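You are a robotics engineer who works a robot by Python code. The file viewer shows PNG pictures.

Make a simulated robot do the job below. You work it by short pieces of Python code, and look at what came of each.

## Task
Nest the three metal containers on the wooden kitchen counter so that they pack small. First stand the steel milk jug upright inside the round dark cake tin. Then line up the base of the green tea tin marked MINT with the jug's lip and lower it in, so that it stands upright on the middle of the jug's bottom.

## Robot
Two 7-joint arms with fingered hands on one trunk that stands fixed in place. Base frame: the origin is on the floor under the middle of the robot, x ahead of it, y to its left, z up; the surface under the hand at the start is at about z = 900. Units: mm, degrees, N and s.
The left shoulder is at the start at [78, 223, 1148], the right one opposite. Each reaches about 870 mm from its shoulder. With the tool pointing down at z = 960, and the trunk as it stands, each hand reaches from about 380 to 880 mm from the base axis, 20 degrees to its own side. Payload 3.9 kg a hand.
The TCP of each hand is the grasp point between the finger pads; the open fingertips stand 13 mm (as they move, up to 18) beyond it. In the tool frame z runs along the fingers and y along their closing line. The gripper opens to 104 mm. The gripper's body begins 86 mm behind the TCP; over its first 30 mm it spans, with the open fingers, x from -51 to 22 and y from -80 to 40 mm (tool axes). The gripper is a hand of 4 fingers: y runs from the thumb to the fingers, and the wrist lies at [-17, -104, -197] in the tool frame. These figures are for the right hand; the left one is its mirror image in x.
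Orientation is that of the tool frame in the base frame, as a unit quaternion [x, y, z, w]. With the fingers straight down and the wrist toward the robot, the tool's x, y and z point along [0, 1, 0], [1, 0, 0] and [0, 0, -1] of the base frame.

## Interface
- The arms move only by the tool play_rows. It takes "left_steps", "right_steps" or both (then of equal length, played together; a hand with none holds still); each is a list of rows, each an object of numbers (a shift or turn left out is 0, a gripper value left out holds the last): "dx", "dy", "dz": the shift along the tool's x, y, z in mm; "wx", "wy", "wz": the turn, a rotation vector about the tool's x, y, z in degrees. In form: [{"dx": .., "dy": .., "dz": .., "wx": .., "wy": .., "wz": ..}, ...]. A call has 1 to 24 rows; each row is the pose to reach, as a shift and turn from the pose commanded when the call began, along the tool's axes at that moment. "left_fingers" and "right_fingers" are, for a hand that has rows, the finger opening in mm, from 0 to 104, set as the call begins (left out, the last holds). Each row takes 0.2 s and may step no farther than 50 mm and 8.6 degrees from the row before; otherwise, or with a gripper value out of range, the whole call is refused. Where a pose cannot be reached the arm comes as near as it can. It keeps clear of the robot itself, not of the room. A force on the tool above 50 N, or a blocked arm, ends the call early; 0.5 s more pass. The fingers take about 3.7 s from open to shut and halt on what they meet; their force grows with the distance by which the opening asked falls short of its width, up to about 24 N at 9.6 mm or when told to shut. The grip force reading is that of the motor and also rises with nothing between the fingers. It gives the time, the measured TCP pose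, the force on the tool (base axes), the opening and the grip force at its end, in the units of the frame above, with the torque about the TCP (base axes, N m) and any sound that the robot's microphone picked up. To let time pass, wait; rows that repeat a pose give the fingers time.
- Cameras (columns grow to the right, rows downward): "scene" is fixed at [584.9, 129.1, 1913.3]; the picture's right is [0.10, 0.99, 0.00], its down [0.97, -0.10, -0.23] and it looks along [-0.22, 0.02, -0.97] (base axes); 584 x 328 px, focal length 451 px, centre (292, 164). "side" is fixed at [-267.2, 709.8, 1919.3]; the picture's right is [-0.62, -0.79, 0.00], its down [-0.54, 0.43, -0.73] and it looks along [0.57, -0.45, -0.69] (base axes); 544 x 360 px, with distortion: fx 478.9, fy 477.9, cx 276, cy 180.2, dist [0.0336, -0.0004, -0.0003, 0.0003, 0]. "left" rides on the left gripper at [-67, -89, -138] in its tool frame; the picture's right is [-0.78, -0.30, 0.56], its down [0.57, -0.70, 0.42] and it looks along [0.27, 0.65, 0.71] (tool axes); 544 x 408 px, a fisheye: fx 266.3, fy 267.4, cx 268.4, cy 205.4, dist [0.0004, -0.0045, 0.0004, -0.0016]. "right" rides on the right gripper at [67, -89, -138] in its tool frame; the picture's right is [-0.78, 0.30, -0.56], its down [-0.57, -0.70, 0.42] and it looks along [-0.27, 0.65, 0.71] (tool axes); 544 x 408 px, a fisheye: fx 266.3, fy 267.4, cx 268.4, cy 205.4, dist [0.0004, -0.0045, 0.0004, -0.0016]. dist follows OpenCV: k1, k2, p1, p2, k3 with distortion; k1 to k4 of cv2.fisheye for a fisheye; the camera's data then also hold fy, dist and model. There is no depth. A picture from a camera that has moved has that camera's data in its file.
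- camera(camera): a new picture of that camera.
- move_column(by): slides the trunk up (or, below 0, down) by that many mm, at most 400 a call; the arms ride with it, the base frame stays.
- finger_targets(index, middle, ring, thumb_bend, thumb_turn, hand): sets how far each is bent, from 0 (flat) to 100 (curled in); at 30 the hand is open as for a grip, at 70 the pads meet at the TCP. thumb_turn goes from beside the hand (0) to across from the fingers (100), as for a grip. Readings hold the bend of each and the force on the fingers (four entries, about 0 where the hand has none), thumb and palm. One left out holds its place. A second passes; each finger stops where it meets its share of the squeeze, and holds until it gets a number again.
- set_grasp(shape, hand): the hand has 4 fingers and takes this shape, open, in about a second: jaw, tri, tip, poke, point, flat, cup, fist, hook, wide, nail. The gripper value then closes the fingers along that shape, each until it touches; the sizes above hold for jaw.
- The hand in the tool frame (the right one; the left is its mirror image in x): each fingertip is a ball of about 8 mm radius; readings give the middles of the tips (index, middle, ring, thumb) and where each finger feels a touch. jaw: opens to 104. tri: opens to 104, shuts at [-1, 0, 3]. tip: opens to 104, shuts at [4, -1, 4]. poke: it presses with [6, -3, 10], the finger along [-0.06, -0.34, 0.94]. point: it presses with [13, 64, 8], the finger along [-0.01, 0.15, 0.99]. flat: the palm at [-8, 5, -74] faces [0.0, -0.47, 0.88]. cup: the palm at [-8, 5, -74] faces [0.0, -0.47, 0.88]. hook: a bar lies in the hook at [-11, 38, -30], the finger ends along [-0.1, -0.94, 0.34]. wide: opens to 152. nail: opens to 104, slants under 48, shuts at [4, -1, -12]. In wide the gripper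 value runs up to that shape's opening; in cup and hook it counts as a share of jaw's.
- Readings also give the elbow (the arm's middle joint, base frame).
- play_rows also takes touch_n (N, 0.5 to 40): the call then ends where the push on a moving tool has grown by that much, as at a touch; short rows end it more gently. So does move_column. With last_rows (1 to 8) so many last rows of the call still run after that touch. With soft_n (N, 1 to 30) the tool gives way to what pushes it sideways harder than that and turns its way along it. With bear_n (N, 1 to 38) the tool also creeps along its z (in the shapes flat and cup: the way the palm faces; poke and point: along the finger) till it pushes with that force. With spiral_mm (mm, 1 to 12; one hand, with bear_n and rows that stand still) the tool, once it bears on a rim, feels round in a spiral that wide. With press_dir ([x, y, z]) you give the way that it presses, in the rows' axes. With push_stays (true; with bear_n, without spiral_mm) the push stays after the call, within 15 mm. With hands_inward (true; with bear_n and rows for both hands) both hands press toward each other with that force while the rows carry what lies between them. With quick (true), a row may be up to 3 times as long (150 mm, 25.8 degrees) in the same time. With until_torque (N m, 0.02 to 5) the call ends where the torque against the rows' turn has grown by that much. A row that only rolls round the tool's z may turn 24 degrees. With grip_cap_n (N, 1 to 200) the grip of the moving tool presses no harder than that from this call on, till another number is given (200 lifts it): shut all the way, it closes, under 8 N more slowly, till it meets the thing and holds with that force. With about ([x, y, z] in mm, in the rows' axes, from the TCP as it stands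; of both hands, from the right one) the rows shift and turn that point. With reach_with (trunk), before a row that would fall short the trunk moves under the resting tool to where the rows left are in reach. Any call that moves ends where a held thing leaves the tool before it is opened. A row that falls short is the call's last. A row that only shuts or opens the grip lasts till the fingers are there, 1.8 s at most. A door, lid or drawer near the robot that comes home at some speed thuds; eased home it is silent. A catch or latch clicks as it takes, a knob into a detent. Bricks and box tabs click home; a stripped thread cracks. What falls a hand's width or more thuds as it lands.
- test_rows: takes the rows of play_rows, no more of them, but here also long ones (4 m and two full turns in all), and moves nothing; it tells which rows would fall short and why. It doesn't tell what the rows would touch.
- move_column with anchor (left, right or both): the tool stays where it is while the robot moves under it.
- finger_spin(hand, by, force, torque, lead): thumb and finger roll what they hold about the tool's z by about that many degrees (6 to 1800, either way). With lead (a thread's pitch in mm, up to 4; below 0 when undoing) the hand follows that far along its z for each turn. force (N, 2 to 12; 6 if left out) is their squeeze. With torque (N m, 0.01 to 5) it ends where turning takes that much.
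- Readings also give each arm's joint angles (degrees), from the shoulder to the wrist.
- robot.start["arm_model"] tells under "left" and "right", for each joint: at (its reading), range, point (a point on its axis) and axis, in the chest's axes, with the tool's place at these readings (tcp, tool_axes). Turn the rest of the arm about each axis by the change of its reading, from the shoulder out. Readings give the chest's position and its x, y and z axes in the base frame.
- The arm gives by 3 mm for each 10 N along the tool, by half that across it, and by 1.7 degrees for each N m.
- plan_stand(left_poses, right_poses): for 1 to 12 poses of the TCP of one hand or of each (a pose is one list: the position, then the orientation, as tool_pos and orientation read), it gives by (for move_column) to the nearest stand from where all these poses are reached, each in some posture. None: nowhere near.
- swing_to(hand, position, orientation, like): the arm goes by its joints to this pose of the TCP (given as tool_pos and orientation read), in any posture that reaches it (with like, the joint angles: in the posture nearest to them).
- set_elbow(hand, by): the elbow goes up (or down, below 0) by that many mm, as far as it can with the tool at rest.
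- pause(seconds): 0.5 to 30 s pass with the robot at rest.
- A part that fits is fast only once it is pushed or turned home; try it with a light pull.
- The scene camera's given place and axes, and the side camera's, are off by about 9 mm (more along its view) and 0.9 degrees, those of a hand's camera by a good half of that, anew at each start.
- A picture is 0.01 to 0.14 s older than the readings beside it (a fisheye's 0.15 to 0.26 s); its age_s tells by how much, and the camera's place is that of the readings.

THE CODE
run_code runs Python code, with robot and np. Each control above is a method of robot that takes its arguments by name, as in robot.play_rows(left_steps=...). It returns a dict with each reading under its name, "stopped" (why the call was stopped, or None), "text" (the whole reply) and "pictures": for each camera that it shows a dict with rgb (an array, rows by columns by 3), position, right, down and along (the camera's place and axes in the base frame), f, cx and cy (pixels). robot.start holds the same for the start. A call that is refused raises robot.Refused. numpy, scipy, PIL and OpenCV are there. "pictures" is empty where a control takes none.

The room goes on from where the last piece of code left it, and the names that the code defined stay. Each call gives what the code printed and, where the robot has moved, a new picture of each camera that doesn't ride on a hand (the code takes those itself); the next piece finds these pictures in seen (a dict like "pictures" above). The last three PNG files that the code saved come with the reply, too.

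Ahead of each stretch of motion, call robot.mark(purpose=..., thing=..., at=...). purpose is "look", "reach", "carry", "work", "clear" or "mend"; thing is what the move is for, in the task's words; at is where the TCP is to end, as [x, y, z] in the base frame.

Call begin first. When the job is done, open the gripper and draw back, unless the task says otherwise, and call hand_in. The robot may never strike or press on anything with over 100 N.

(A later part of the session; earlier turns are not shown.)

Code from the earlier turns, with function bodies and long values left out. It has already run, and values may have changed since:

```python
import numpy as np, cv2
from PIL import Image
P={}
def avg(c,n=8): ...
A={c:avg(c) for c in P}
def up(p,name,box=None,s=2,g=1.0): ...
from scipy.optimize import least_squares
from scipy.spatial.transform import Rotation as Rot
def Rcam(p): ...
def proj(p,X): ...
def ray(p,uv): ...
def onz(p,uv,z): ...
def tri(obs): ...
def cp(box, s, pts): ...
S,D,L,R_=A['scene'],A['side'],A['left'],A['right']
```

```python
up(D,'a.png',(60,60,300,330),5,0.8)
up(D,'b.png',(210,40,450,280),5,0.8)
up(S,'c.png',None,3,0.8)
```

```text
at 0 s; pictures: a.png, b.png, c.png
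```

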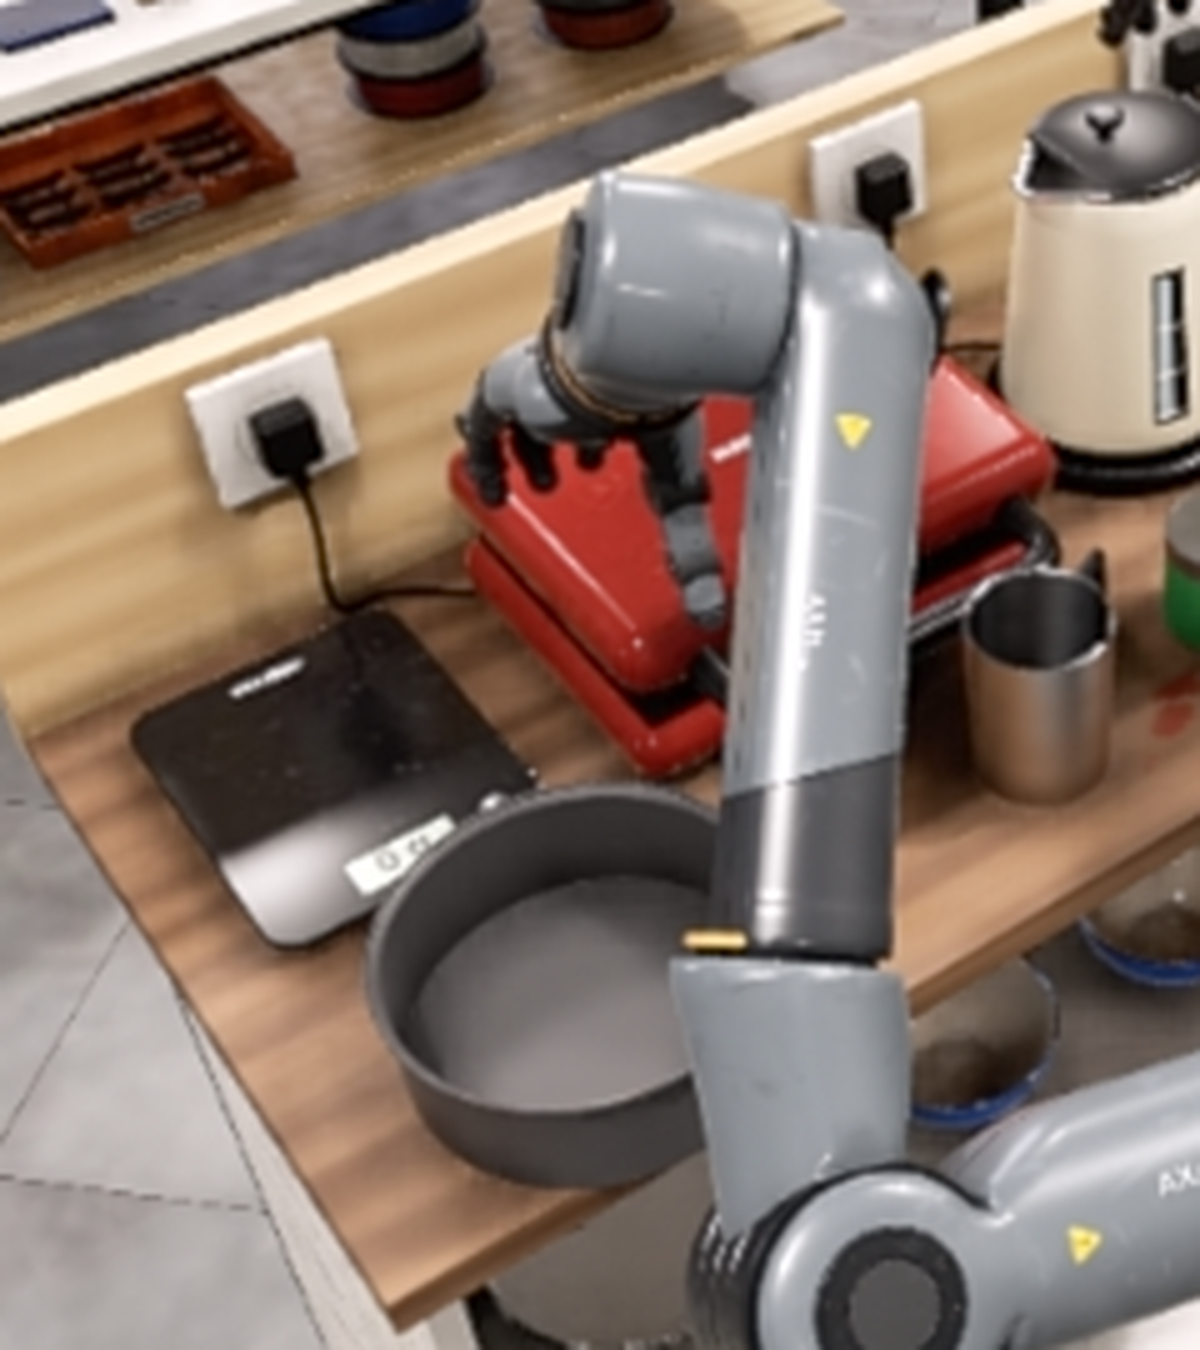

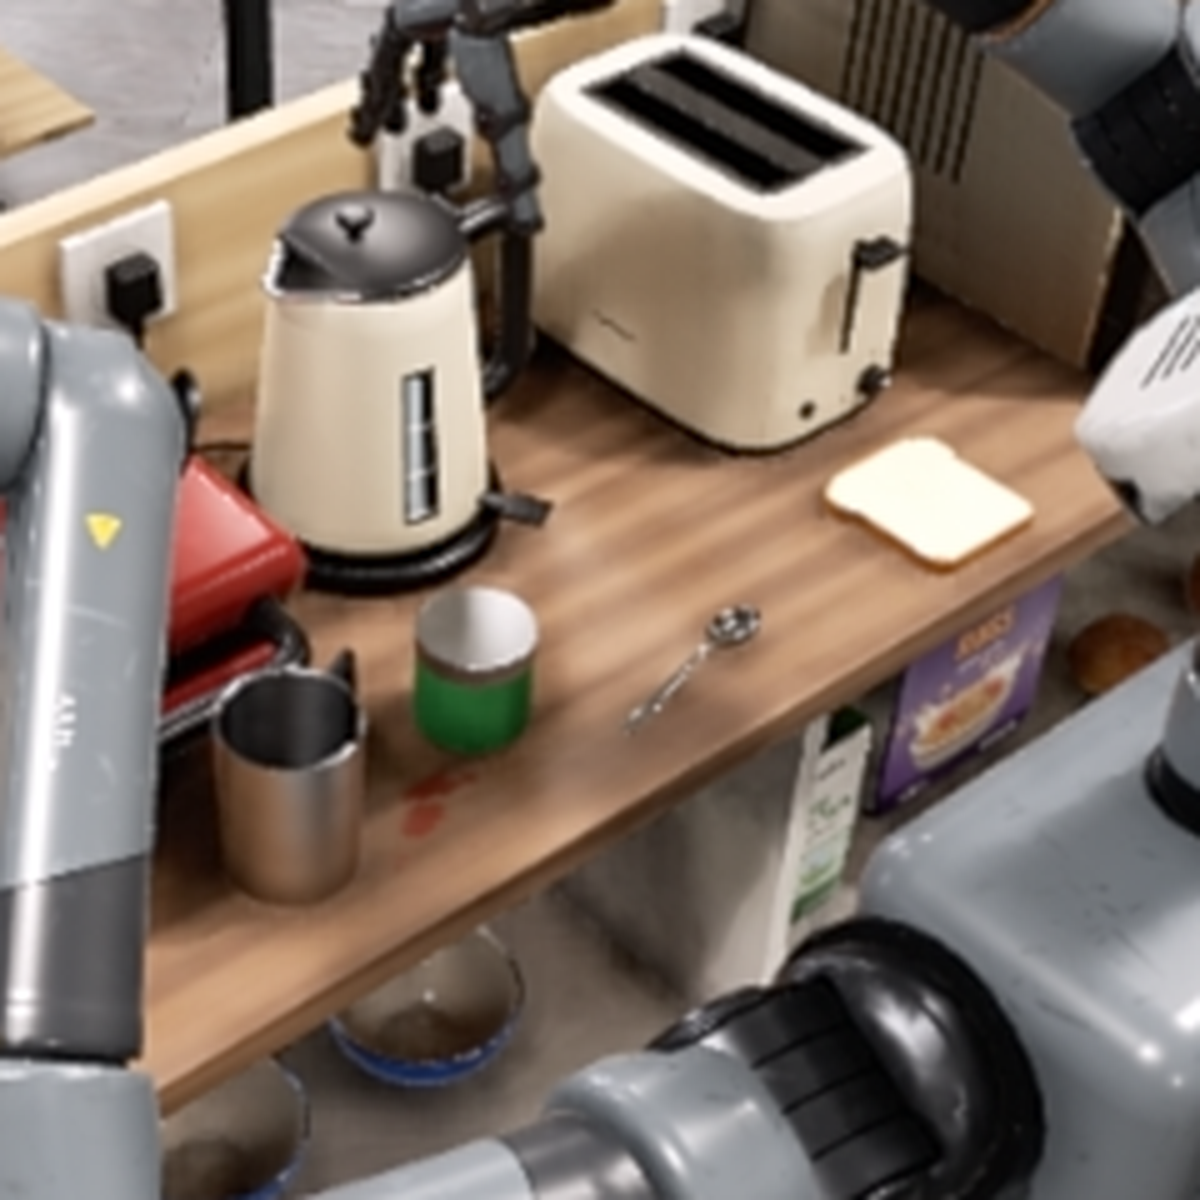

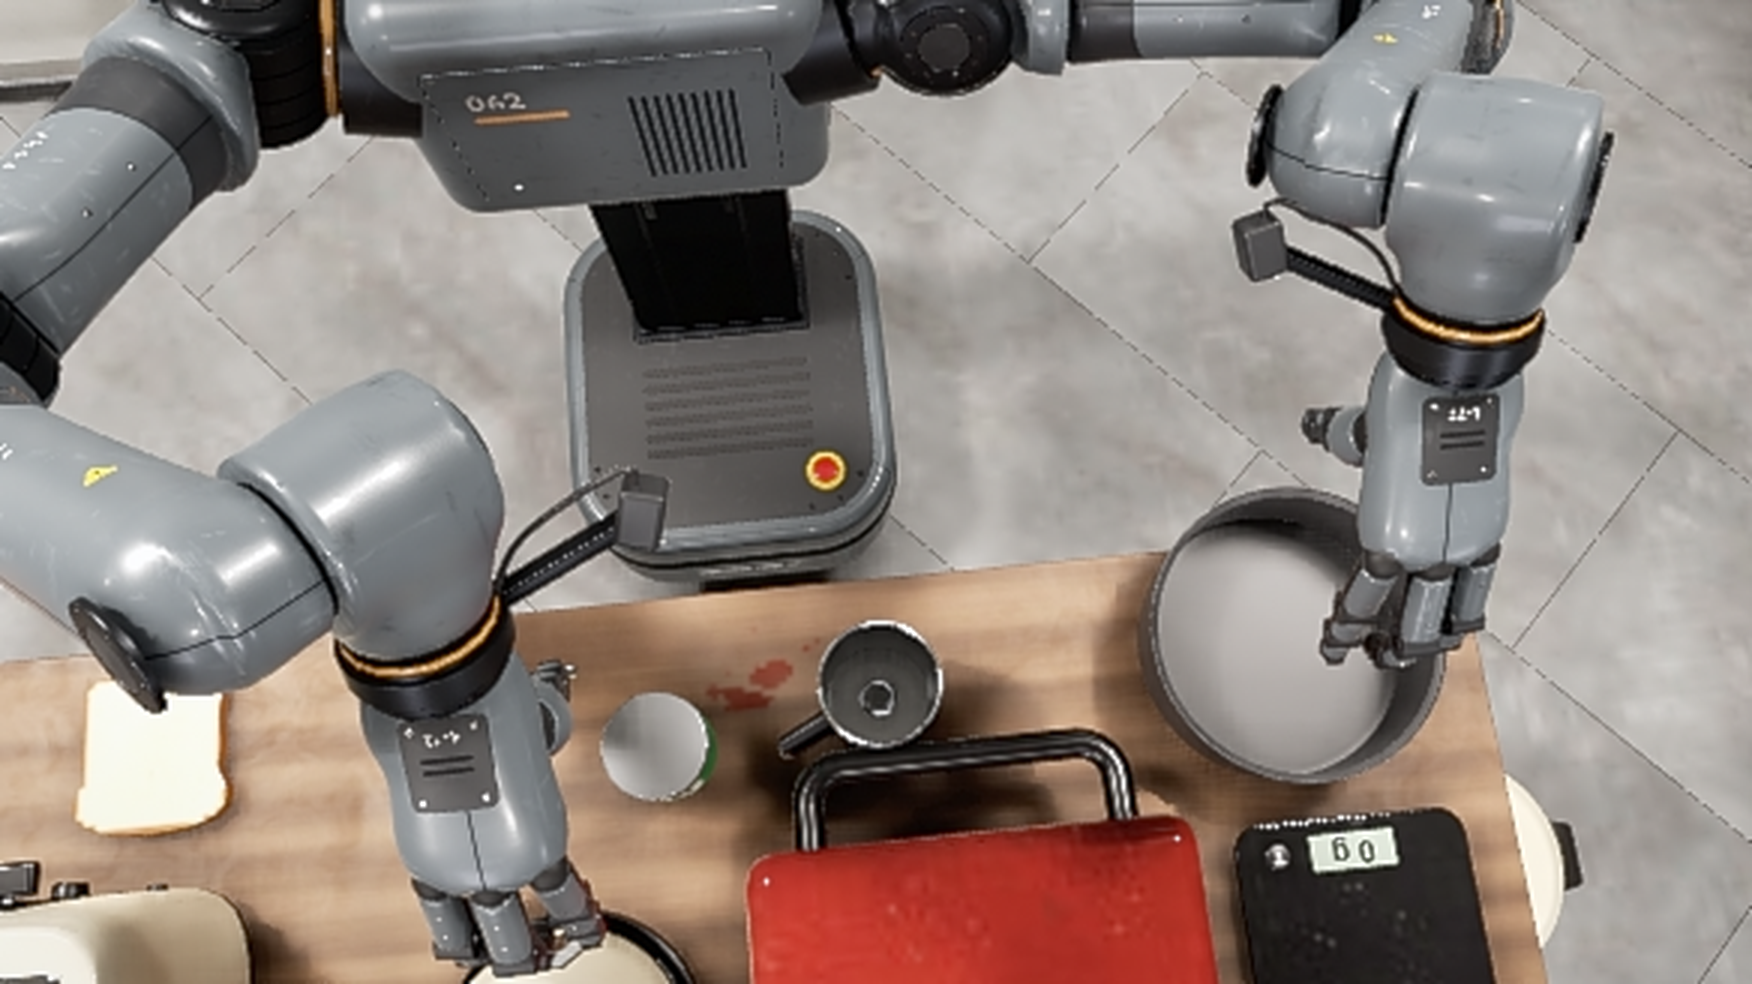

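```python
up(L,'a.png',(200,0,544,230),4,0.8)
up(L,'b.png',(250,200,544,408),5,0.8)
up(R_,'c.png',(0,0,340,408),3.5,0.8)
```

```text
at 0 s; pictures: a.png, b.png, c.png
```

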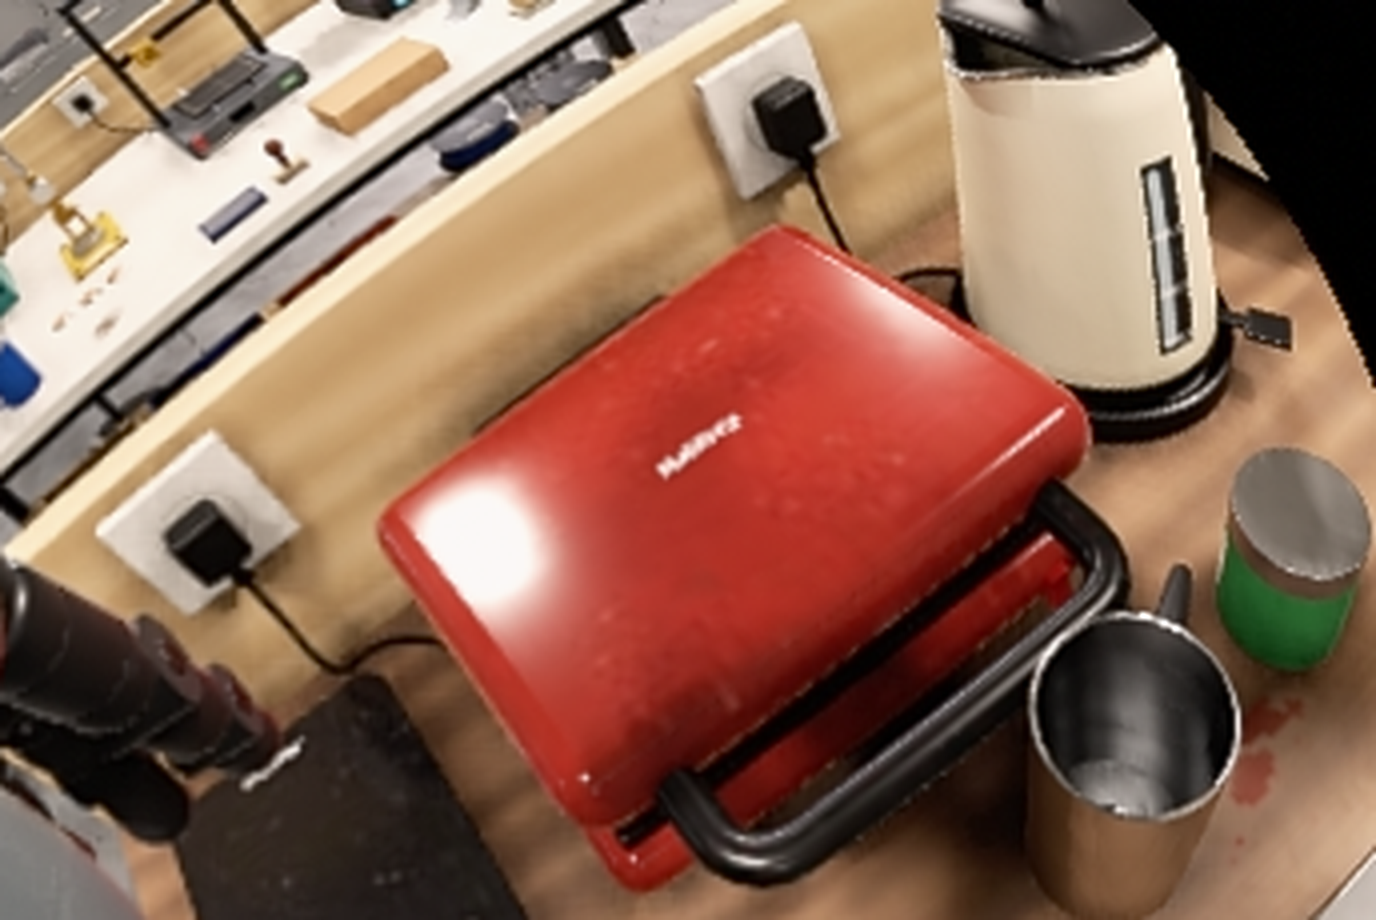

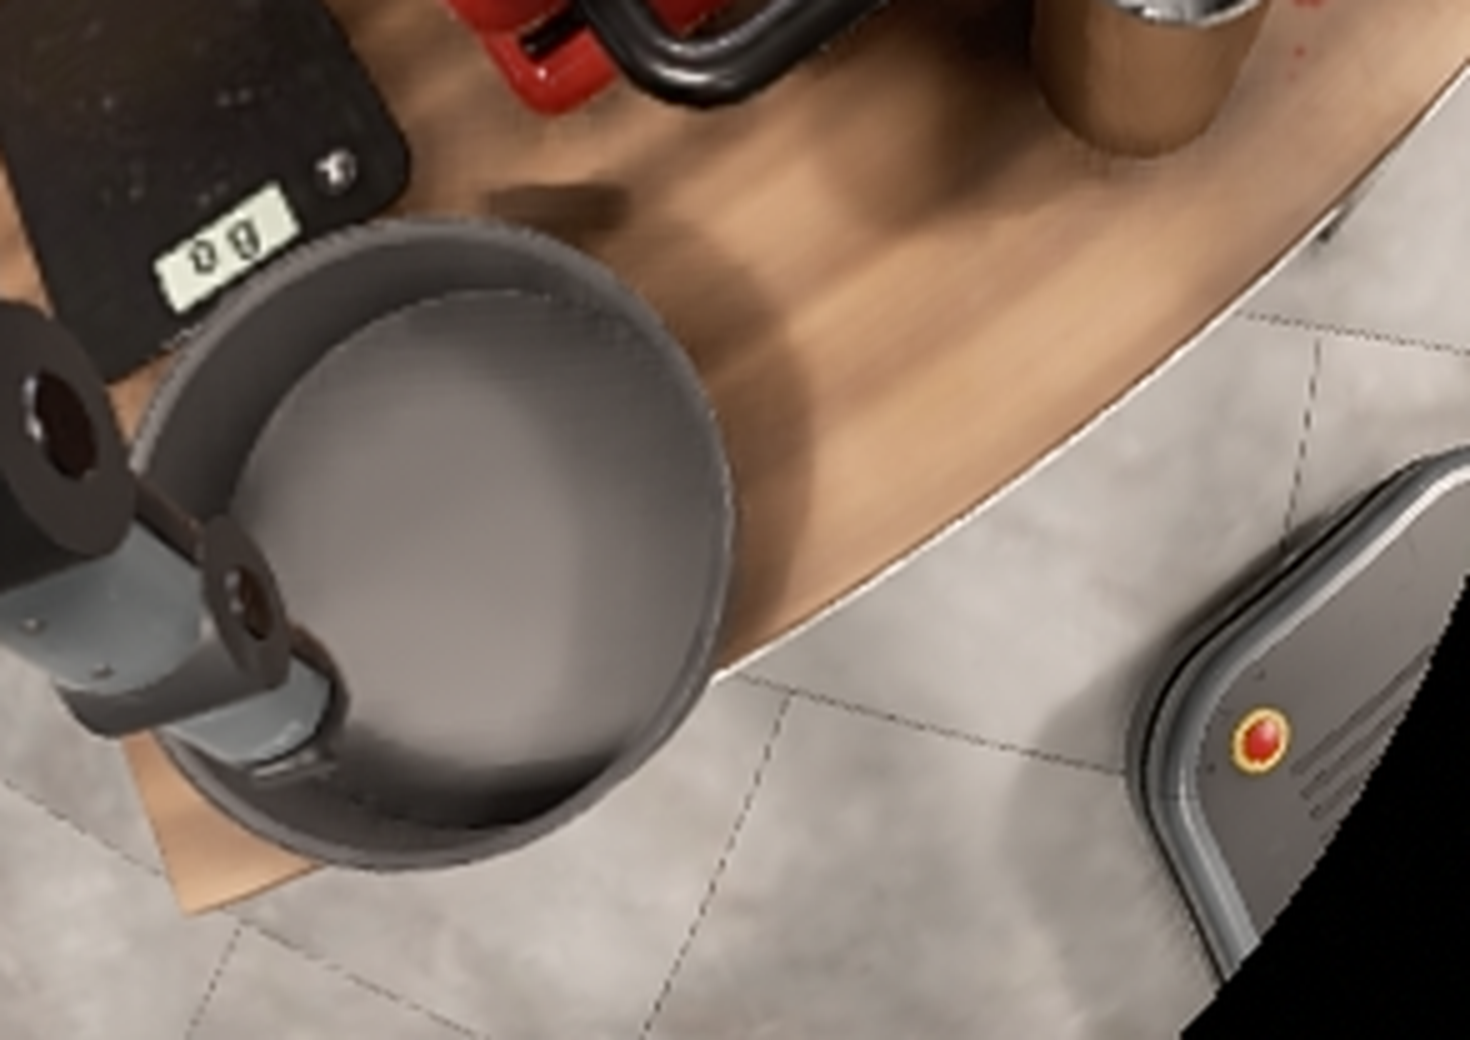

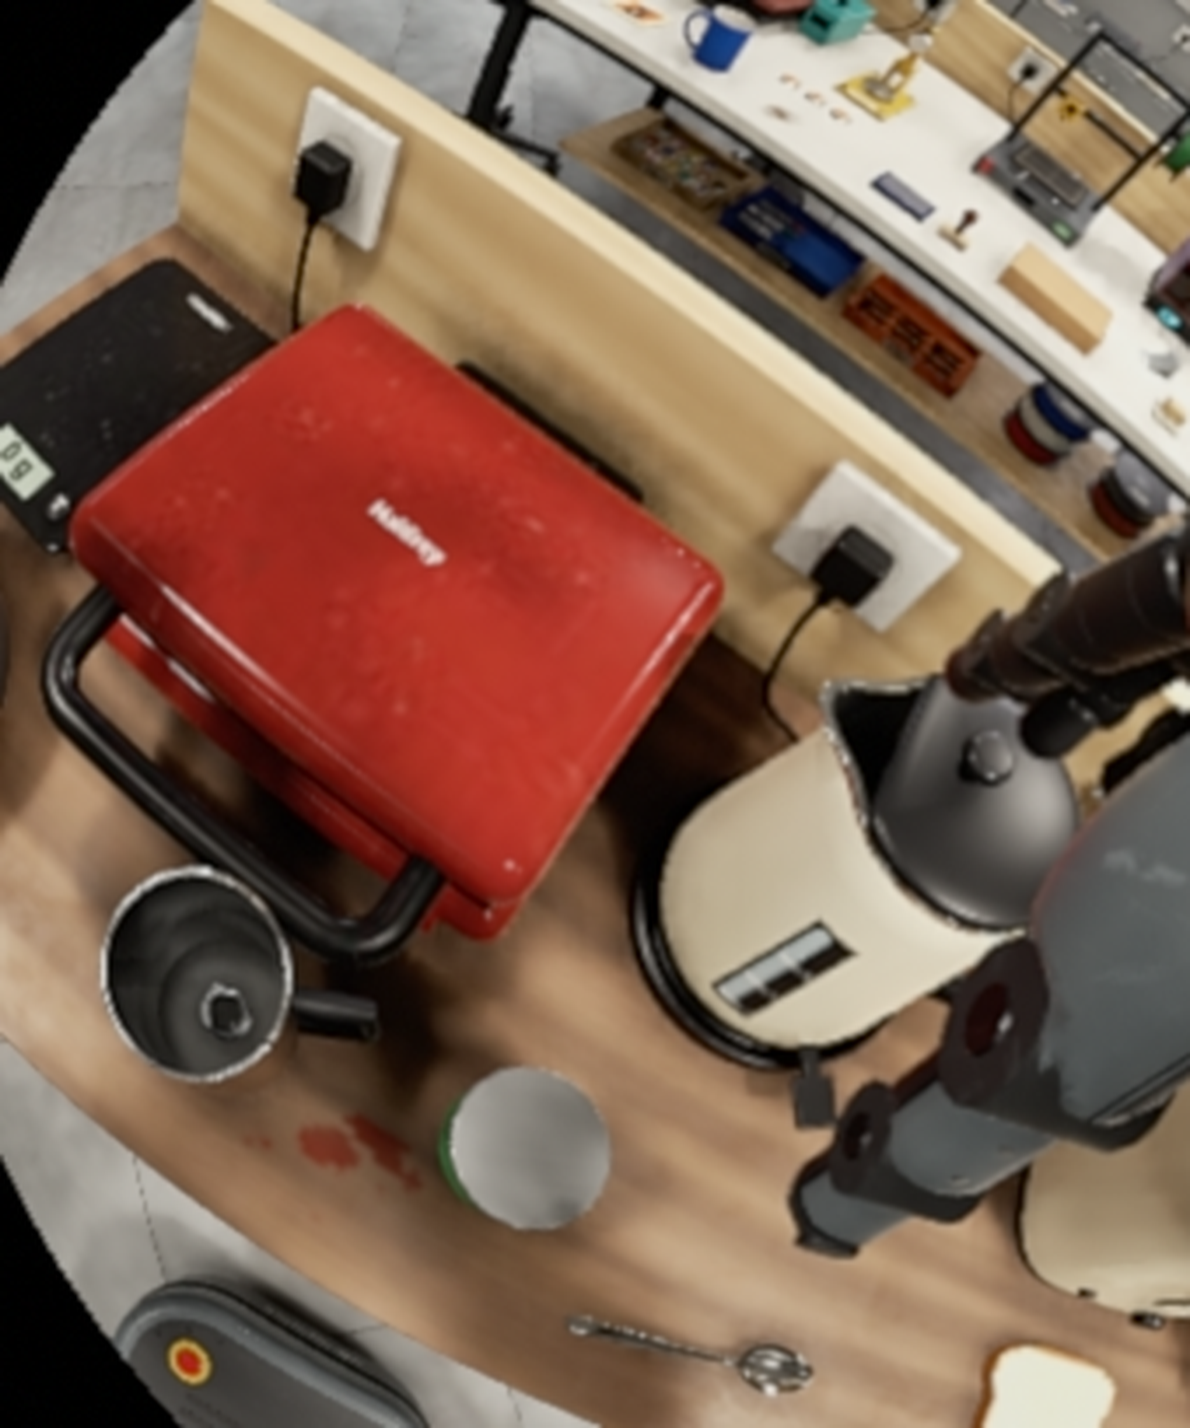

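```python
V={'S':('scene',S),'D':('side',D),'L':('left',L),'R':('right',R_)}
Da=lambda *p:('D',cp((60,60),5,p)); Db=lambda *p:('D',cp((210,40),5,p)); Sa=lambda *p:('S',cp((0,0),3,p))
La=lambda *p:('L',cp((200,0),4,p)); Lb=lambda *p:('L',cp((250,200),5,p)); Ra=lambda *p:('R',cp((0,0),3.5,p))
LM={
'stain':[('S',cp((170,140),4,(348,338))),('D',cp((230,140),10,(648,640))),('L',cp((430,90),7,(585,730))),('R',cp((10,225),7,(585,720)))],
'spot':[('S',cp((255,200),16,(218,258))),('L',cp((430,90),7,(558,843))),('R',cp((10,225),7,(462,712)))],
'corner':[('D',cp((110,195),8,(220,1012))),('L',cp((260,230),7,(193,1072)))],
'bcorner':[Da(28,738),Ra(178,222)],
'disp1':[Sa(1313,873),Da(444,815),Lb(276,181),Ra(52,473)],
'disp2':[Sa(1398,865),Da(345,869),Lb(153,260),Ra(8,424)],
'disp3':[Sa(1392,828),Da(364,897),Lb(176,314)],
'disp4':[Sa(1308,836),Lb(300,230),Ra(22,499)],
'slogo':[Da(267,677),La(272,765),Ra(209,311)],
's1a':[Da(186,394),La(97,532),Ra(312,89)],
's1b':[Da(328,340),La(211,432),Ra(397,142)],
's1c':[Da(358,450),La(301,526),Ra(368,250)],
's1d':[Da(224,509),La(190,615)],
's2a':[Db(61,243),La(697,80),Ra(839,462)],
's2b':[Db(168,201),La(797,22),Ra(959,553)],
's2c':[Db(176,309),La(841,132),Ra(879,630)],
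's2d':[La(745,199),Ra(774,548)],
'k1':[Db(403,375),La(1141,169),Ra(821,920)],
'k2':[Db(435,368),La(1171,156),Ra(857,953)],
'k3':[Db(438,518),La(1193,345),Ra(745,1017)],
'k4':[Db(406,525),La(1162,355),Ra(712,985)],
'glogo':[La(700,446),Ra(407,533)],
'estop':[Sa(826,470),Lb(1261,740),Ra(189,1362)],
'tile':[Sa(1263,452),Lb(792,691)],
'spoon':[Db(734,625),Ra(775,1369)],
'tintop':[('S',cp((170,140),4,(193,435))),('D',cp((230,140),10,(754,257))),('L',cp((430,90),7,(667,268))),('R',cp((10,225),7,(992,722)))],
'stamp':[('D',np.array([90.,48.])),La(274,147),Ra(970,215)],
'blue':[('D',np.array([69.,63.5])),La(233,213),Ra(903,195)],
'pgreen':[La(290,79),Ra(1064,231)],
'pred':[La(201,145),Ra(986,165)],
'bread':[Sa(152,757),Db(929,499)],
}
ZP={'stain':'c','spot':'c','corner':'c','bcorner':'c','tile':0}
# circles: name -> list of (view, pixel points); outer silhouettes
CI={
'jugrim':[('S',cp((255,200),16,[(615,104),(950,430),(615,792),(280,430),(845,205),(380,205),(845,692),(385,705)])),
          ('L',cp((450,145),14,[(430,108),(100,430),(845,510),(540,842),(190,205),(720,225),(775,725),(200,700)])),
          ('R',cp((22,240),13,[(460,92),(86,470),(803,510),(450,902),(200,190),(690,215),(715,785),(190,780)])),
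          ('D',cp((230,140),10,[(223,432),(532,445),(378,332),(378,545)]))],
'cakerim':[('S',cp((370,150),8,[(480,98),(103,470),(530,890),(893,590),(190,240),(215,765),(780,792),(300,145)])),
           ('L',cp((260,230),7,[(550,93),(958,520),(500,1009),(800,190),(250,220),(800,878),(250,925),(115,425)])),
           ('D',cp((110,195),8,[(570,172),(186,470),(480,712),(300,278),(290,662),(700,648)]))],
'cakefloor':[('S',cp((370,150),8,[(400,185),(762,620),(690,780),(250,210)])),
           ('L',cp((260,230),7,[(620,197),(400,265),(260,480),(600,950),(450,915)])),
           ('D',cp((110,195),8,[(600,316),(400,372),(268,520),(720,343)]))],
'tinlid':[('S',cp((170,140),4,[(121,435),(193,363),(193,508),(265,435)])),
          ('L',cp((430,90),7,[(630,152),(543,240),(791,300),(700,385),(740,200),(590,335)])),
          ('R',cp((10,225),7,[(985,558),(832,715),(1152,725),(1000,886),(1105,610),(880,838)])),
          ('D',cp((230,140),10,[(755,172),(634,255),(876,260),(752,342)]))],
}
CI0={'jugrim':[502,137,1005,42],'cakerim':[495,420,970,105],'cakefloor':[495,420,903,100],'tinlid':[525,-20,975,37]}
CAMS=['scene','side','left','right']
def corr(p,c):
    q=dict(p); R=Rcam(p); q['position']=np.asarray(p['position'])+c[:3]@R
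    R2=Rot.from_rotvec(np.radians(c[3:6])).as_matrix().T@R
    q['right'],q['down'],q['along']=R2; return q
def circ_res(p,uv,c):
    X=onz(p,uv,c[2]); d=X[:,:2]-c[:2]; n=np.linalg.norm(d,axis=1); u=d/n[:,None]
    Y=np.c_[c[:2]+u*c[3],np.full(len(n),c[2])]; T=np.c_[-u[:,1],u[:,0],0*n]
    a=proj(p,Y); t=proj(p,Y+T)-a; t/=np.linalg.norm(t,axis=1)[:,None]; e=uv-a
    return e[:,0]*t[:,1]-e[:,1]*t[:,0]
KN=[] # known 3D points: (view, uv, X, sigma)
def BA(zs=3,z0=900,verbose=True):
    names=list(LM); cn=list(CI)
    x0=np.r_[np.zeros(24),z0,np.concatenate([tri([(V[v][1],uv) for v,uv in LM[n]])[0] for n in names]),np.concatenate([CI0[n] for n in cn])]
    def f(x,rep=False):
        C={c:x[6*i:6*i+6] for i,c in enumerate(CAMS)}; Q={v:corr(p,C[c]) for v,(c,p) in V.items()}
        r=[]
        for c in CAMS:
            s=np.array([5,5,8,.5,.5,.5])*(1 if c in('scene','side') else .55); r.append(C[c]/s)
        r.append([(x[24]-z0)/zs]); pts=x[25:25+3*len(names)].reshape(-1,3); cs=x[25+3*len(names):].reshape(-1,4)
        for v in V:
            idx=[(i,uv) for i,n in enumerate(names) for vv,uv in LM[n] if vv==v]
            if idx:
                e=proj(Q[v],pts[[i for i,_ in idx]])-np.array([u for _,u in idx]); r.append(e.ravel()/.5)
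                if rep:
                    for (i,_),ee in zip(idx,e):
                        if np.abs(ee).max()>1: print('  big',v,names[i],ee.round(1))
        for i,n in enumerate(names):
            if n in ZP: r.append([(pts[i,2]-(x[24] if ZP[n]=='c' else ZP[n]))/.5])
        for n,c in zip(cn,cs):
            for v,uv in CI[n]:
                e=circ_res(Q[v],uv,c); r.append(e/.5)
                if rep and verbose: print(n,v,e.round(1))
        for v,uv,X,s in KN:
            e=proj(Q[v],X)[0]-uv; r.append(e/s)
            if rep: print('known',v,e.round(1))
        if rep: return C,Q,dict(zip(names,pts)),dict(zip(cn,cs)),x[24]
        return np.concatenate(r)
    s=least_squares(f,x0,loss='soft_l1',f_scale=2,x_scale='jac',max_nfev=40)
    out=f(s.x,True); sd=np.sqrt(np.diag(np.linalg.pinv(s.jac.T@s.jac)))
    print('cost',s.cost,'zc',out[4],sd[24])
    for c in CAMS: print(c,out[0][c].round(2))
    for i,n in enumerate(cn): print(n,out[3][n].round(1),sd[25+3*len(names)+4*i:][:4].round(1))
    return out
C,Q,PT,CS,ZC=BA()
print('ring',tri([(Q['S'],cp((255,200),16,(600,522))),(Q['R'],cp((22,240),13,(555,640)))]))
print('handle end',tri([(Q['S'],cp((255,200),16,(95,805))),(Q['R'],cp((22,240),13,(1110,665))),(Q['L'],cp((430,90),7,(458,362))),(Q['D'],cp((230,140),10,(495,300)))]))
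```

```text
big S estop [ 1.  -1.5]
  big S tile [-38.9   0.9]
  big L tile [-1.2 64.4]
  big R estop [ 1.3 -0.1]
jugrim S [-0.5 -0.4  0.1  0.7 -0.3  0.3  0.1  0.3]
jugrim L [ 0.3  0.4  0.2  0.4  0.1  0.2 -0.   0.3]
jugrim R [-0.7  0.4 -0.2 -0.2  0.2 -0.5 -0.5 -0.5]
jugrim D [-0.1  0.1  0.   0. ]
cakerim S [-0.6 -0.1  0.3 -0.2  0.8 -1.2  0.5  0.2]
cakerim L [-0.4 -0.3 -0.2  0.7  0.1  0.4  0.1 -0.2]
cakerim D [-0.9  0.1 -0.4  0.3  0.  -0.1]
cakefloor S [ 0.6  0.7 -0.6 -0.6]
cakefloor L [ 1.1 -0.7  0.1 -0.7  0.5]
cakefloor D [-0.4 -0.4  0.   0.4]
tinlid S [-0.1  0.2 -0.1 -0.2]
tinlid L [-0.1  0.   0.2  0.3  0.3  0. ]
tinlid R [ 0.1  0.2  0.2 -0.1 -0.3 -0.7]
tinlid D [-0.3  0.5  0.2 -0.3]
cost 459.32020410797253 zc 899.0531796627005 2.6087617503718583
scene [-1.77 -0.34 -8.54  0.4   0.05 -0.35]
side [ 0.15 -1.32  4.31  0.23 -0.22  0.12]
left [-0.57  1.52  4.14 -0.36 -0.08  0.41]
right [ 0.84  0.47 -2.09  0.12  0.22  0.03]
jugrim [ 501.5  139.3 1009.3   42.6] [2.6 2.2 2.5 0.3]
cakerim [491.  438.2 969.2 105. ] [2.8 2.5 2.6 0.6]
cakefloor [491.6 437.  903.   98.7] [3.  2.8 3.8 1.2]
tinlid [524.9 -18.2 973.1  37. ] [2.8 2.5 2.7 0.3]
ring (array([501.8, 138.9, 906.1]), [[0.0, -0.0], [0.1, -0.0]])
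handle end (array([536.5,  69.3, 995.4]), [[-0.8, -0.8], [-0.0, -2.3], [-0.2, 0.3], [0.4, 0.1]])
at 0 s; pictures: none, as the robot has not moved
```

```python
LM.pop('tile')
C,Q,PT,CS,ZC=BA(verbose=False)
# grill handle bar: line along y, find x,z
barS=cp((0,0),3,[(870,765),(1060,743)]); barL=cp((200,0),4,[(850,815),(1000,705)]); barR=cp((0,0),3.5,[(110,755),(200,838)])
for z in (940,950,960,970,980):
    print(z,onz(Q['S'],barS,z).round(0)[:,:2].tolist(),onz(Q['L'],barL,z).round(0)[:,:2].tolist(),onz(Q['R'],barR,z).round(0)[:,:2].tolist())
inn={'L':cp((450,145),14,[(430,138),(130,430),(818,510),(540,818)]),'R':cp((22,240),13,[(460,135),(117,470),(768,510),(450,870)]),'S':cp((255,200),16,[(615,138),(918,430),(615,762),(305,430)])}
for v in inn: print(v,np.linalg.norm(onz(Q[v],inn[v],CS['jugrim'][2])[:,:2]-CS['jugrim'][:2],axis=1).round(1))
def circ(c,n=90):
    t=np.linspace(0,2*np.pi,n); return np.c_[c[0]+c[3]*np.cos(t),c[1]+c[3]*np.sin(t),np.full(n,c[2])]
from PIL import ImageDraw
def over(p,name,box,s,curves,g=0.8,pts=None):
    im=up(p,None,box,s,g); d=ImageDraw.Draw(im); o=np.array(box[:2]) if box else np.zeros(2)
    cols=['cyan','yellow','magenta','lime','red','orange','white','blue']
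    for i,c in enumerate(curves):
        for u in (proj(p,c)-o)*s: d.ellipse([u[0]-1.2,u[1]-1.2,u[0]+1.2,u[1]+1.2],fill=cols[i%8])
    if pts is not None:
        for u in (proj(p,pts)-o)*s: d.line([u[0]-6,u[1],u[0]+6,u[1]],fill='red'); d.line([u[0],u[1]-6,u[0],u[1]+6],fill='red')
    if name: im.save(name)
    return im
j=CS['jugrim']; t=CS['tinlid']
cur=[circ(j),circ([j[0],j[1],ZC,j[3]]),circ(t),circ([t[0],t[1],ZC,t[3]]),circ([j[0],j[1],ZC+4,39])]
over(Q['D'],'a.png',(240,145,330,230),11,cur)
over(Q['L'],'b.png',(440,100,544,245),8,cur)
over(Q['R'],'c.png',(10,225,190,365),7,cur)
for k in ['k1','k4','spoon','glogo','corner','bcorner','disp1']: print(k,PT[k].round(0))
print('kettle switch',tri([(Q['D'],Db(546,515)[1]),(Q['L'],La(1290,333)[1]),(Q['R'],Ra(815,1126)[1])]))
print('kettle knob',tri([(Q['D'],Db(354,214)[1]),(Q['R'],Ra(990,755)[1])]))
```

```text
cost 43.5867584306879 zc 900.7892842835887 2.6110290805802534
scene [-7.61  5.62 -7.2   0.81  0.41 -0.38]
side [ 0.53 -0.29  6.14  0.28 -0.24  0.1 ]
left [-1.22  2.94  3.67 -0.26 -0.03  0.3 ]
right [ 0.29  0.68 -3.18  0.17  0.21  0.02]
jugrim [ 500.7  139.8 1010.4   42.5] [2.7 2.2 2.5 0.3]
cakerim [490.1 438.  970.4 104.8] [2.9 2.6 2.7 0.6]
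cakefloor [490.6 436.7 904.3  98.7] [3.  2.8 3.9 1.2]
tinlid [524.  -17.2 975.   36.9] [2.8 2.6 2.7 0.3]
940 [[550.0, 129.0], [548.0, 266.0]] [[571.0, 236.0], [568.0, 151.0]] [[559.0, 260.0], [558.0, 193.0]]
950 [[550.0, 129.0], [549.0, 264.0]] [[566.0, 238.0], [563.0, 155.0]] [[557.0, 255.0], [556.0, 190.0]]
960 [[551.0, 129.0], [549.0, 263.0]] [[562.0, 240.0], [559.0, 159.0]] [[555.0, 250.0], [555.0, 187.0]]
970 [[551.0, 129.0], [549.0, 261.0]] [[557.0, 242.0], [554.0, 163.0]] [[553.0, 246.0], [553.0, 183.0]]
980 [[552.0, 129.0], [550.0, 260.0]] [[553.0, 244.0], [550.0, 167.0]] [[552.0, 241.0], [551.0, 180.0]]
L [38.3 38.7 39.1 39.7]
R [38.8 38.2 38.6 39.5]
S [39.1 38.8 38.8 38.2]
k1 [ 658.  -68. 1060.]
k4 [646. -64. 952.]
spoon [ 478. -195.  912.]
glogo [ 719.  189. 1020.]
corner [410. 596. 901.]
bcorner [879. 594. 901.]
disp1 [656. 437. 920.]
kettle switch (array([ 609.9, -151.9,  940.3]), [[-0.0, -0.2], [-0.0, 0.4], [0.1, 0.1]])
kettle knob (array([ 718.6,  -78.5, 1140.1]), [[0.0, 0.0], [0.0, -0.0]])
at 0 s; pictures: a.png, b.png, c.png
```

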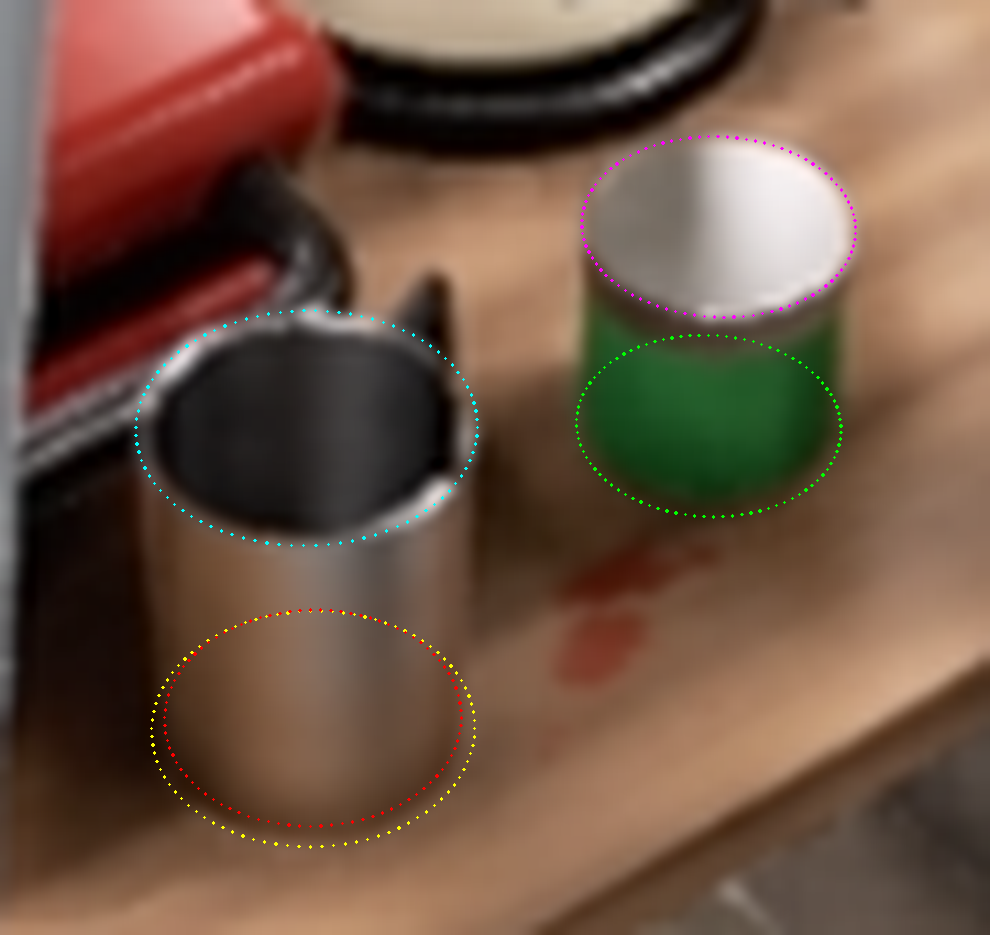

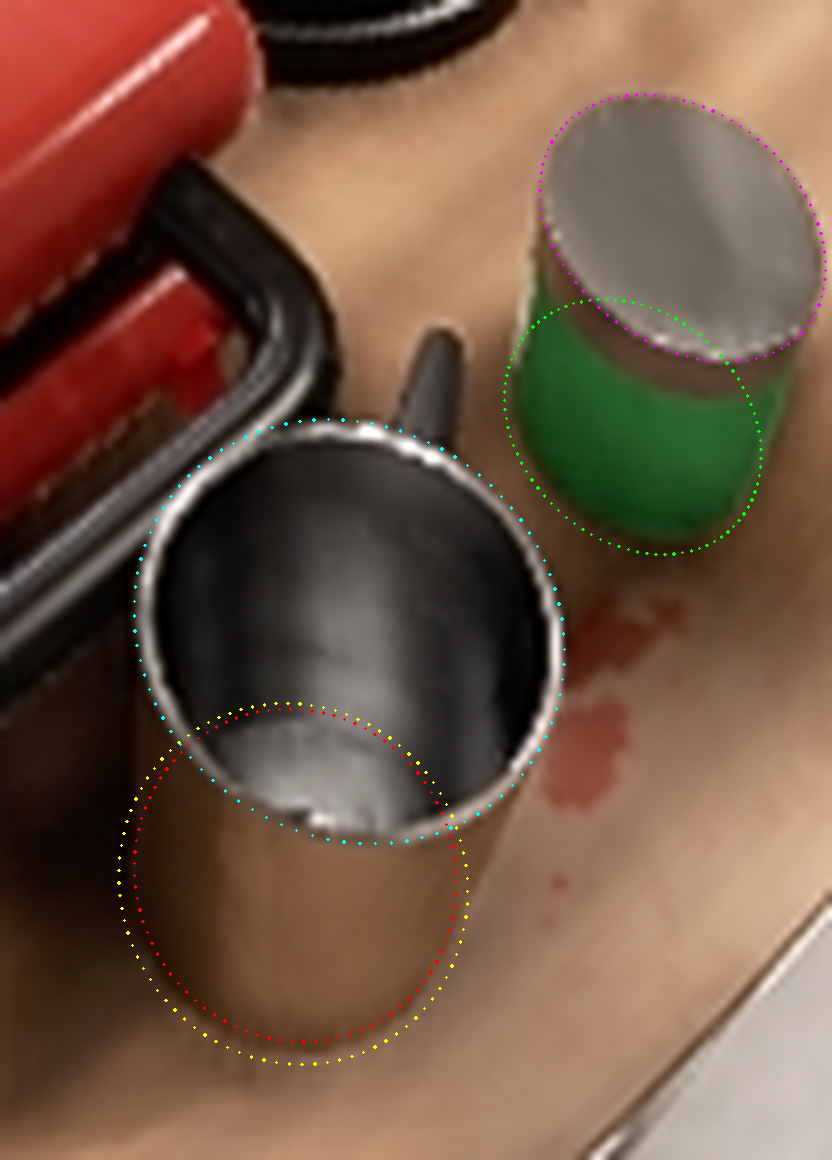

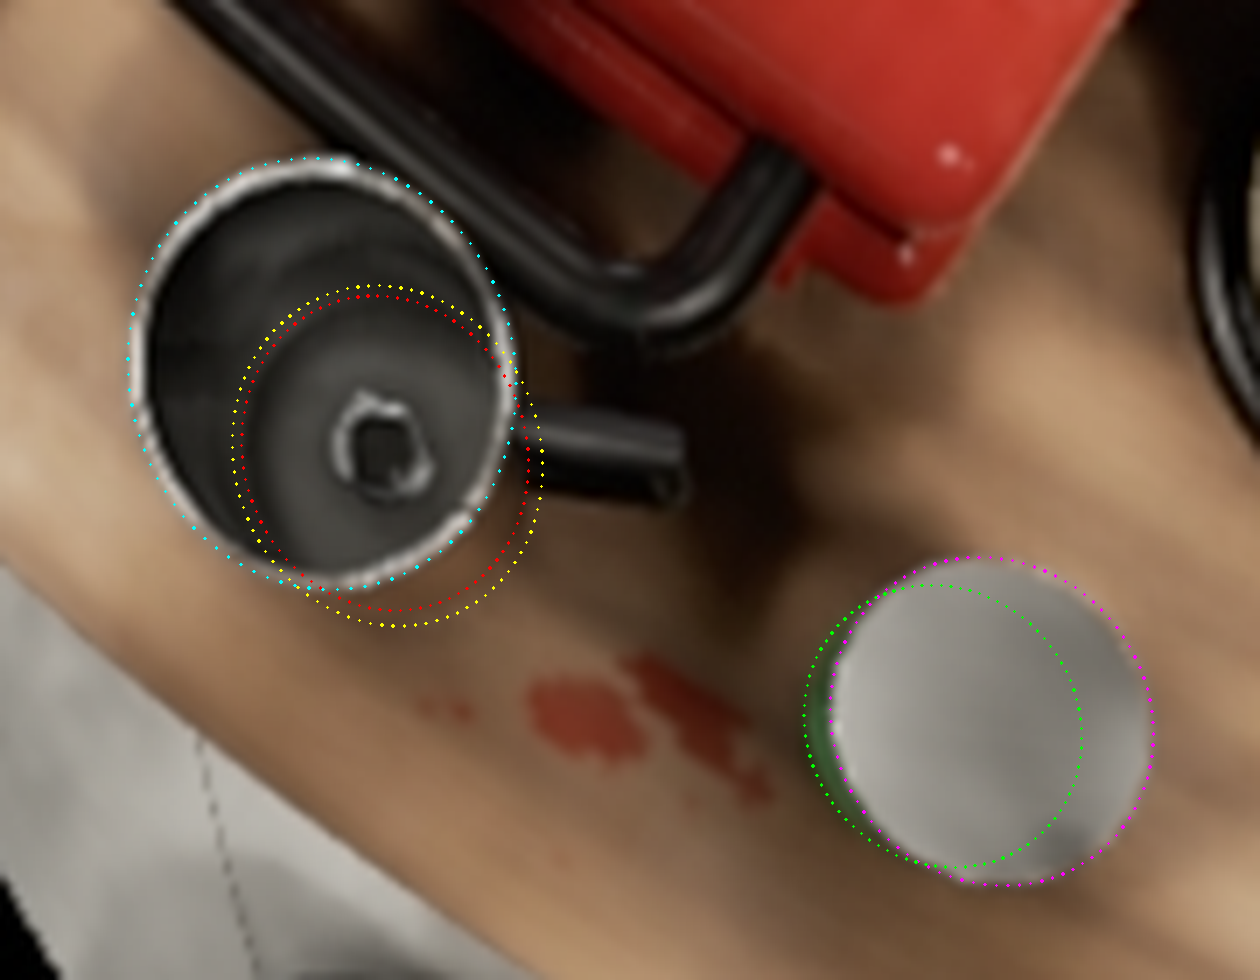

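```python
from scipy.spatial.transform import Slerp
from scipy.interpolate import CubicSpline, PchipInterpolator
R0=np.array([[0,1,0],[1,0,0],[0,0,-1.]]).T
def Ryaw(psi): return Rot.from_euler('z',psi,degrees=True)*Rot.from_matrix(R0)
last=robot.start
def pose(h,r=None):
    r=r or last; return np.array(r[h+'_tool_pos'],float),Rot.from_quat(r[h+'_orientation'])
CMD={h:pose(h) for h in('left','right')}
def rows(base,poses):
    p0,r0=base; out=[]
    for p,r in poses:
        d=r0.inv().apply(np.asarray(p,float)-p0); w=(r0.inv()*r).as_rotvec(degrees=True)
        out.append(dict(dx=float(d[0]),dy=float(d[1]),dz=float(d[2]),wx=float(w[0]),wy=float(w[1]),wz=float(w[2])))
    return out
tl=[([501,140,1055],Ryaw(-106)),([501,140,1000],Ryaw(-106)),([495,145,1100],Ryaw(-106)),([490,438,1100],Ryaw(-85)),([490,438,1003],Ryaw(-85)),([490,438,1060],Ryaw(-85)),([500,620,1080],Ryaw(-60))]
print(robot.test_rows(left_steps=rows(CMD['left'],tl))['text'])
tr=[([524,-17,1040],Ryaw(35)),([524,-17,975],Ryaw(35)),([524,-17,1100],Ryaw(35)),([490,150,1110],Ryaw(50))]
print(robot.test_rows(right_steps=rows(CMD['right'],tr))['text'])
AM=robot.start['arm_model']
def fk(h,q,chest=None):
    m=AM[h]; chest=np.array(last['chest position']) if chest is None else chest
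    Rr=np.eye(3); t=np.zeros(3); pts=[]
    for i in range(7):
        p=np.array(m['point'][i]); pts.append(Rr@p+t+chest)
        Ri=Rot.from_rotvec(np.array(m['axis'][i])*np.radians(q[i]-m['at'][i])).as_matrix()
        t=Rr@(p-Ri@p)+t; Rr=Rr@Ri
    return Rr@np.array(m['tcp'])+t+chest, Rot.from_matrix(Rr@np.array(m['tool_axes']).T), np.array(pts)
def ik(h,p,r,q0):
    rg=np.array(AM[h]['range'])
    def f(q):
        a,b,_=fk(h,q); return np.r_[a-p,(b*r.inv()).as_rotvec(degrees=True)*5,(q-q0)*0.02]
    s=least_squares(f,np.clip(q0,rg[:,0]+.1,rg[:,1]-.1),bounds=(rg[:,0],rg[:,1])); return s.x,np.linalg.norm(s.fun[:6])
def sim(h,wps,q=None,start=None):
    q=np.array(last[h+'_joint angles']) if q is None else q; p0,r0=start or CMD[h]
    for p,r in wps:
        sl=Slerp([0,1],Rot.concatenate([r0,r])); e=0
        for s in np.linspace(0,1,8)[1:]:
            q,ee=ik(h,p0+(np.array(p)-p0)*s,sl(s),q); e=max(e,ee)
        p0,r0=np.array(p,float),r; print(h,p,q.round(0),'err',round(e,1),'elbow',fk(h,q)[2][3].round(0))
sim('left',tl)
for psi in(60,75,90):
    sim('right',tr+[([490,438,1115],Ryaw(psi)),([490,438,1030],Ryaw(psi))])
```

```text
every row is in reach
left fingertips at the last pose, as now bent (base frame): [[518.0, 563.0, 1077.0], [538.0, 573.0, 1076.0], [559.0, 585.0, 1080.0], [469.0, 672.0, 1079.0]]
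every row is in reach
right fingertips at the last pose, as now bent (base frame): [[519.0, 202.0, 1107.0], [537.0, 188.0, 1106.0], [555.0, 172.0, 1110.0], [451.0, 103.0, 1109.0]]
left [501, 140, 1055] [  51.   52.  -18.  107.  109. -102.  -43.] err 0.0 elbow [ 294.  408. 1075.]
left [501, 140, 1000] [ 45.  51. -20. 109. 105. -99. -47.] err 0.0 elbow [ 278.  413. 1051.]
left [495, 145, 1100] [  56.   53.  -15.  105.  113. -106.  -39.] err 0.0 elbow [ 302.  407. 1096.]
left [490, 438, 1100] [  36.   75.    5.   84.  115. -115.  -59.] err 0.0 elbow [ 196.  488. 1124.]
left [490, 438, 1003] [  23.   71.    7.   89.  110. -107.  -66.] err 0.0 elbow [ 169.  490. 1082.]
left [490, 438, 1060] [  30.   74.    7.   87.  113. -111.  -62.] err 0.0 elbow [ 183.  490. 1106.]
left [500, 620, 1080] [  58.   76.   -8.   39.   91. -114.  -77.] err 0.0 elbow [ 232.  471. 1176.]
right [524, -17, 1040] [  75.   60.  -54.  106. -102.   70. -152.] err 0.0 elbow [ 317. -401. 1174.]
right [524, -17, 975] [  70.   59.  -57.  108. -108.   64. -150.] err 0.0 elbow [ 314. -405. 1148.]
right [524, -17, 1100] [  81.   59.  -51.  102.  -97.   76. -154.] err 0.0 elbow [ 321. -393. 1198.]
right [490, 150, 1110] [  92.   33.  -56.   87.  -99.   75. -156.] err 0.0 elbow [ 375. -264. 1210.]
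right [490, 438, 1115] [ 117.  -15.  -62.   23.  -89.   59. -172.] err 48.4 elbow [ 286.  -10. 1235.]
right [490, 438, 1030] [ 110.  -18.  -69.   23.  -89.   53. -172.] err 46.7 elbow [ 291.   -7. 1199.]
right [524, -17, 1040] [  75.   60.  -54.  106. -102.   70. -152.] err 0.0 elbow [ 317. -401. 1174.]
right [524, -17, 975] [  70.   59.  -57.  108. -108.   64. -150.] err 0.0 elbow [ 314. -405. 1148.]
right [524, -17, 1100] [  81.   59.  -51.  102.  -97.   76. -154.] err 0.0 elbow [ 321. -393. 1198.]
right [490, 150, 1110] [  92.   33.  -56.   87.  -99.   75. -156.] err 0.0 elbow [ 375. -264. 1210.]
right [490, 438, 1115] [ 113.   -7.  -65.   40.  -90.   55. -172.] err 88.1 elbow [ 317.  -45. 1235.]
right [490, 438, 1030] [ 107.  -10.  -73.   40.  -90.   48. -172.] err 86.6 elbow [ 321.  -42. 1204.]
right [524, -17, 1040] [  75.   60.  -54.  106. -102.   70. -152.] err 0.0 elbow [ 317. -401. 1174.]
right [524, -17, 975] [  70.   59.  -57.  108. -108.   64. -150.] err 0.0 elbow [ 314. -405. 1148.]
right [524, -17, 1100] [  81.   59.  -51.  102.  -97.   76. -154.] err 0.0 elbow [ 321. -393. 1198.]
right [490, 150, 1110] [  92.   33.  -56.   87.  -99.   75. -156.] err 0.0 elbow [ 375. -264. 1210.]
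right [490, 438, 1115] [ 111.   -2.  -69.   52.  -90.   50. -172.] err 137.4 elbow [ 332.  -70. 1239.]
right [490, 438, 1030] [ 108.   -4.  -77.   53.  -90.   42. -172.] err 135.9 elbow [ 335.  -66. 1215.]
at 0 s; pictures: scene, side
```

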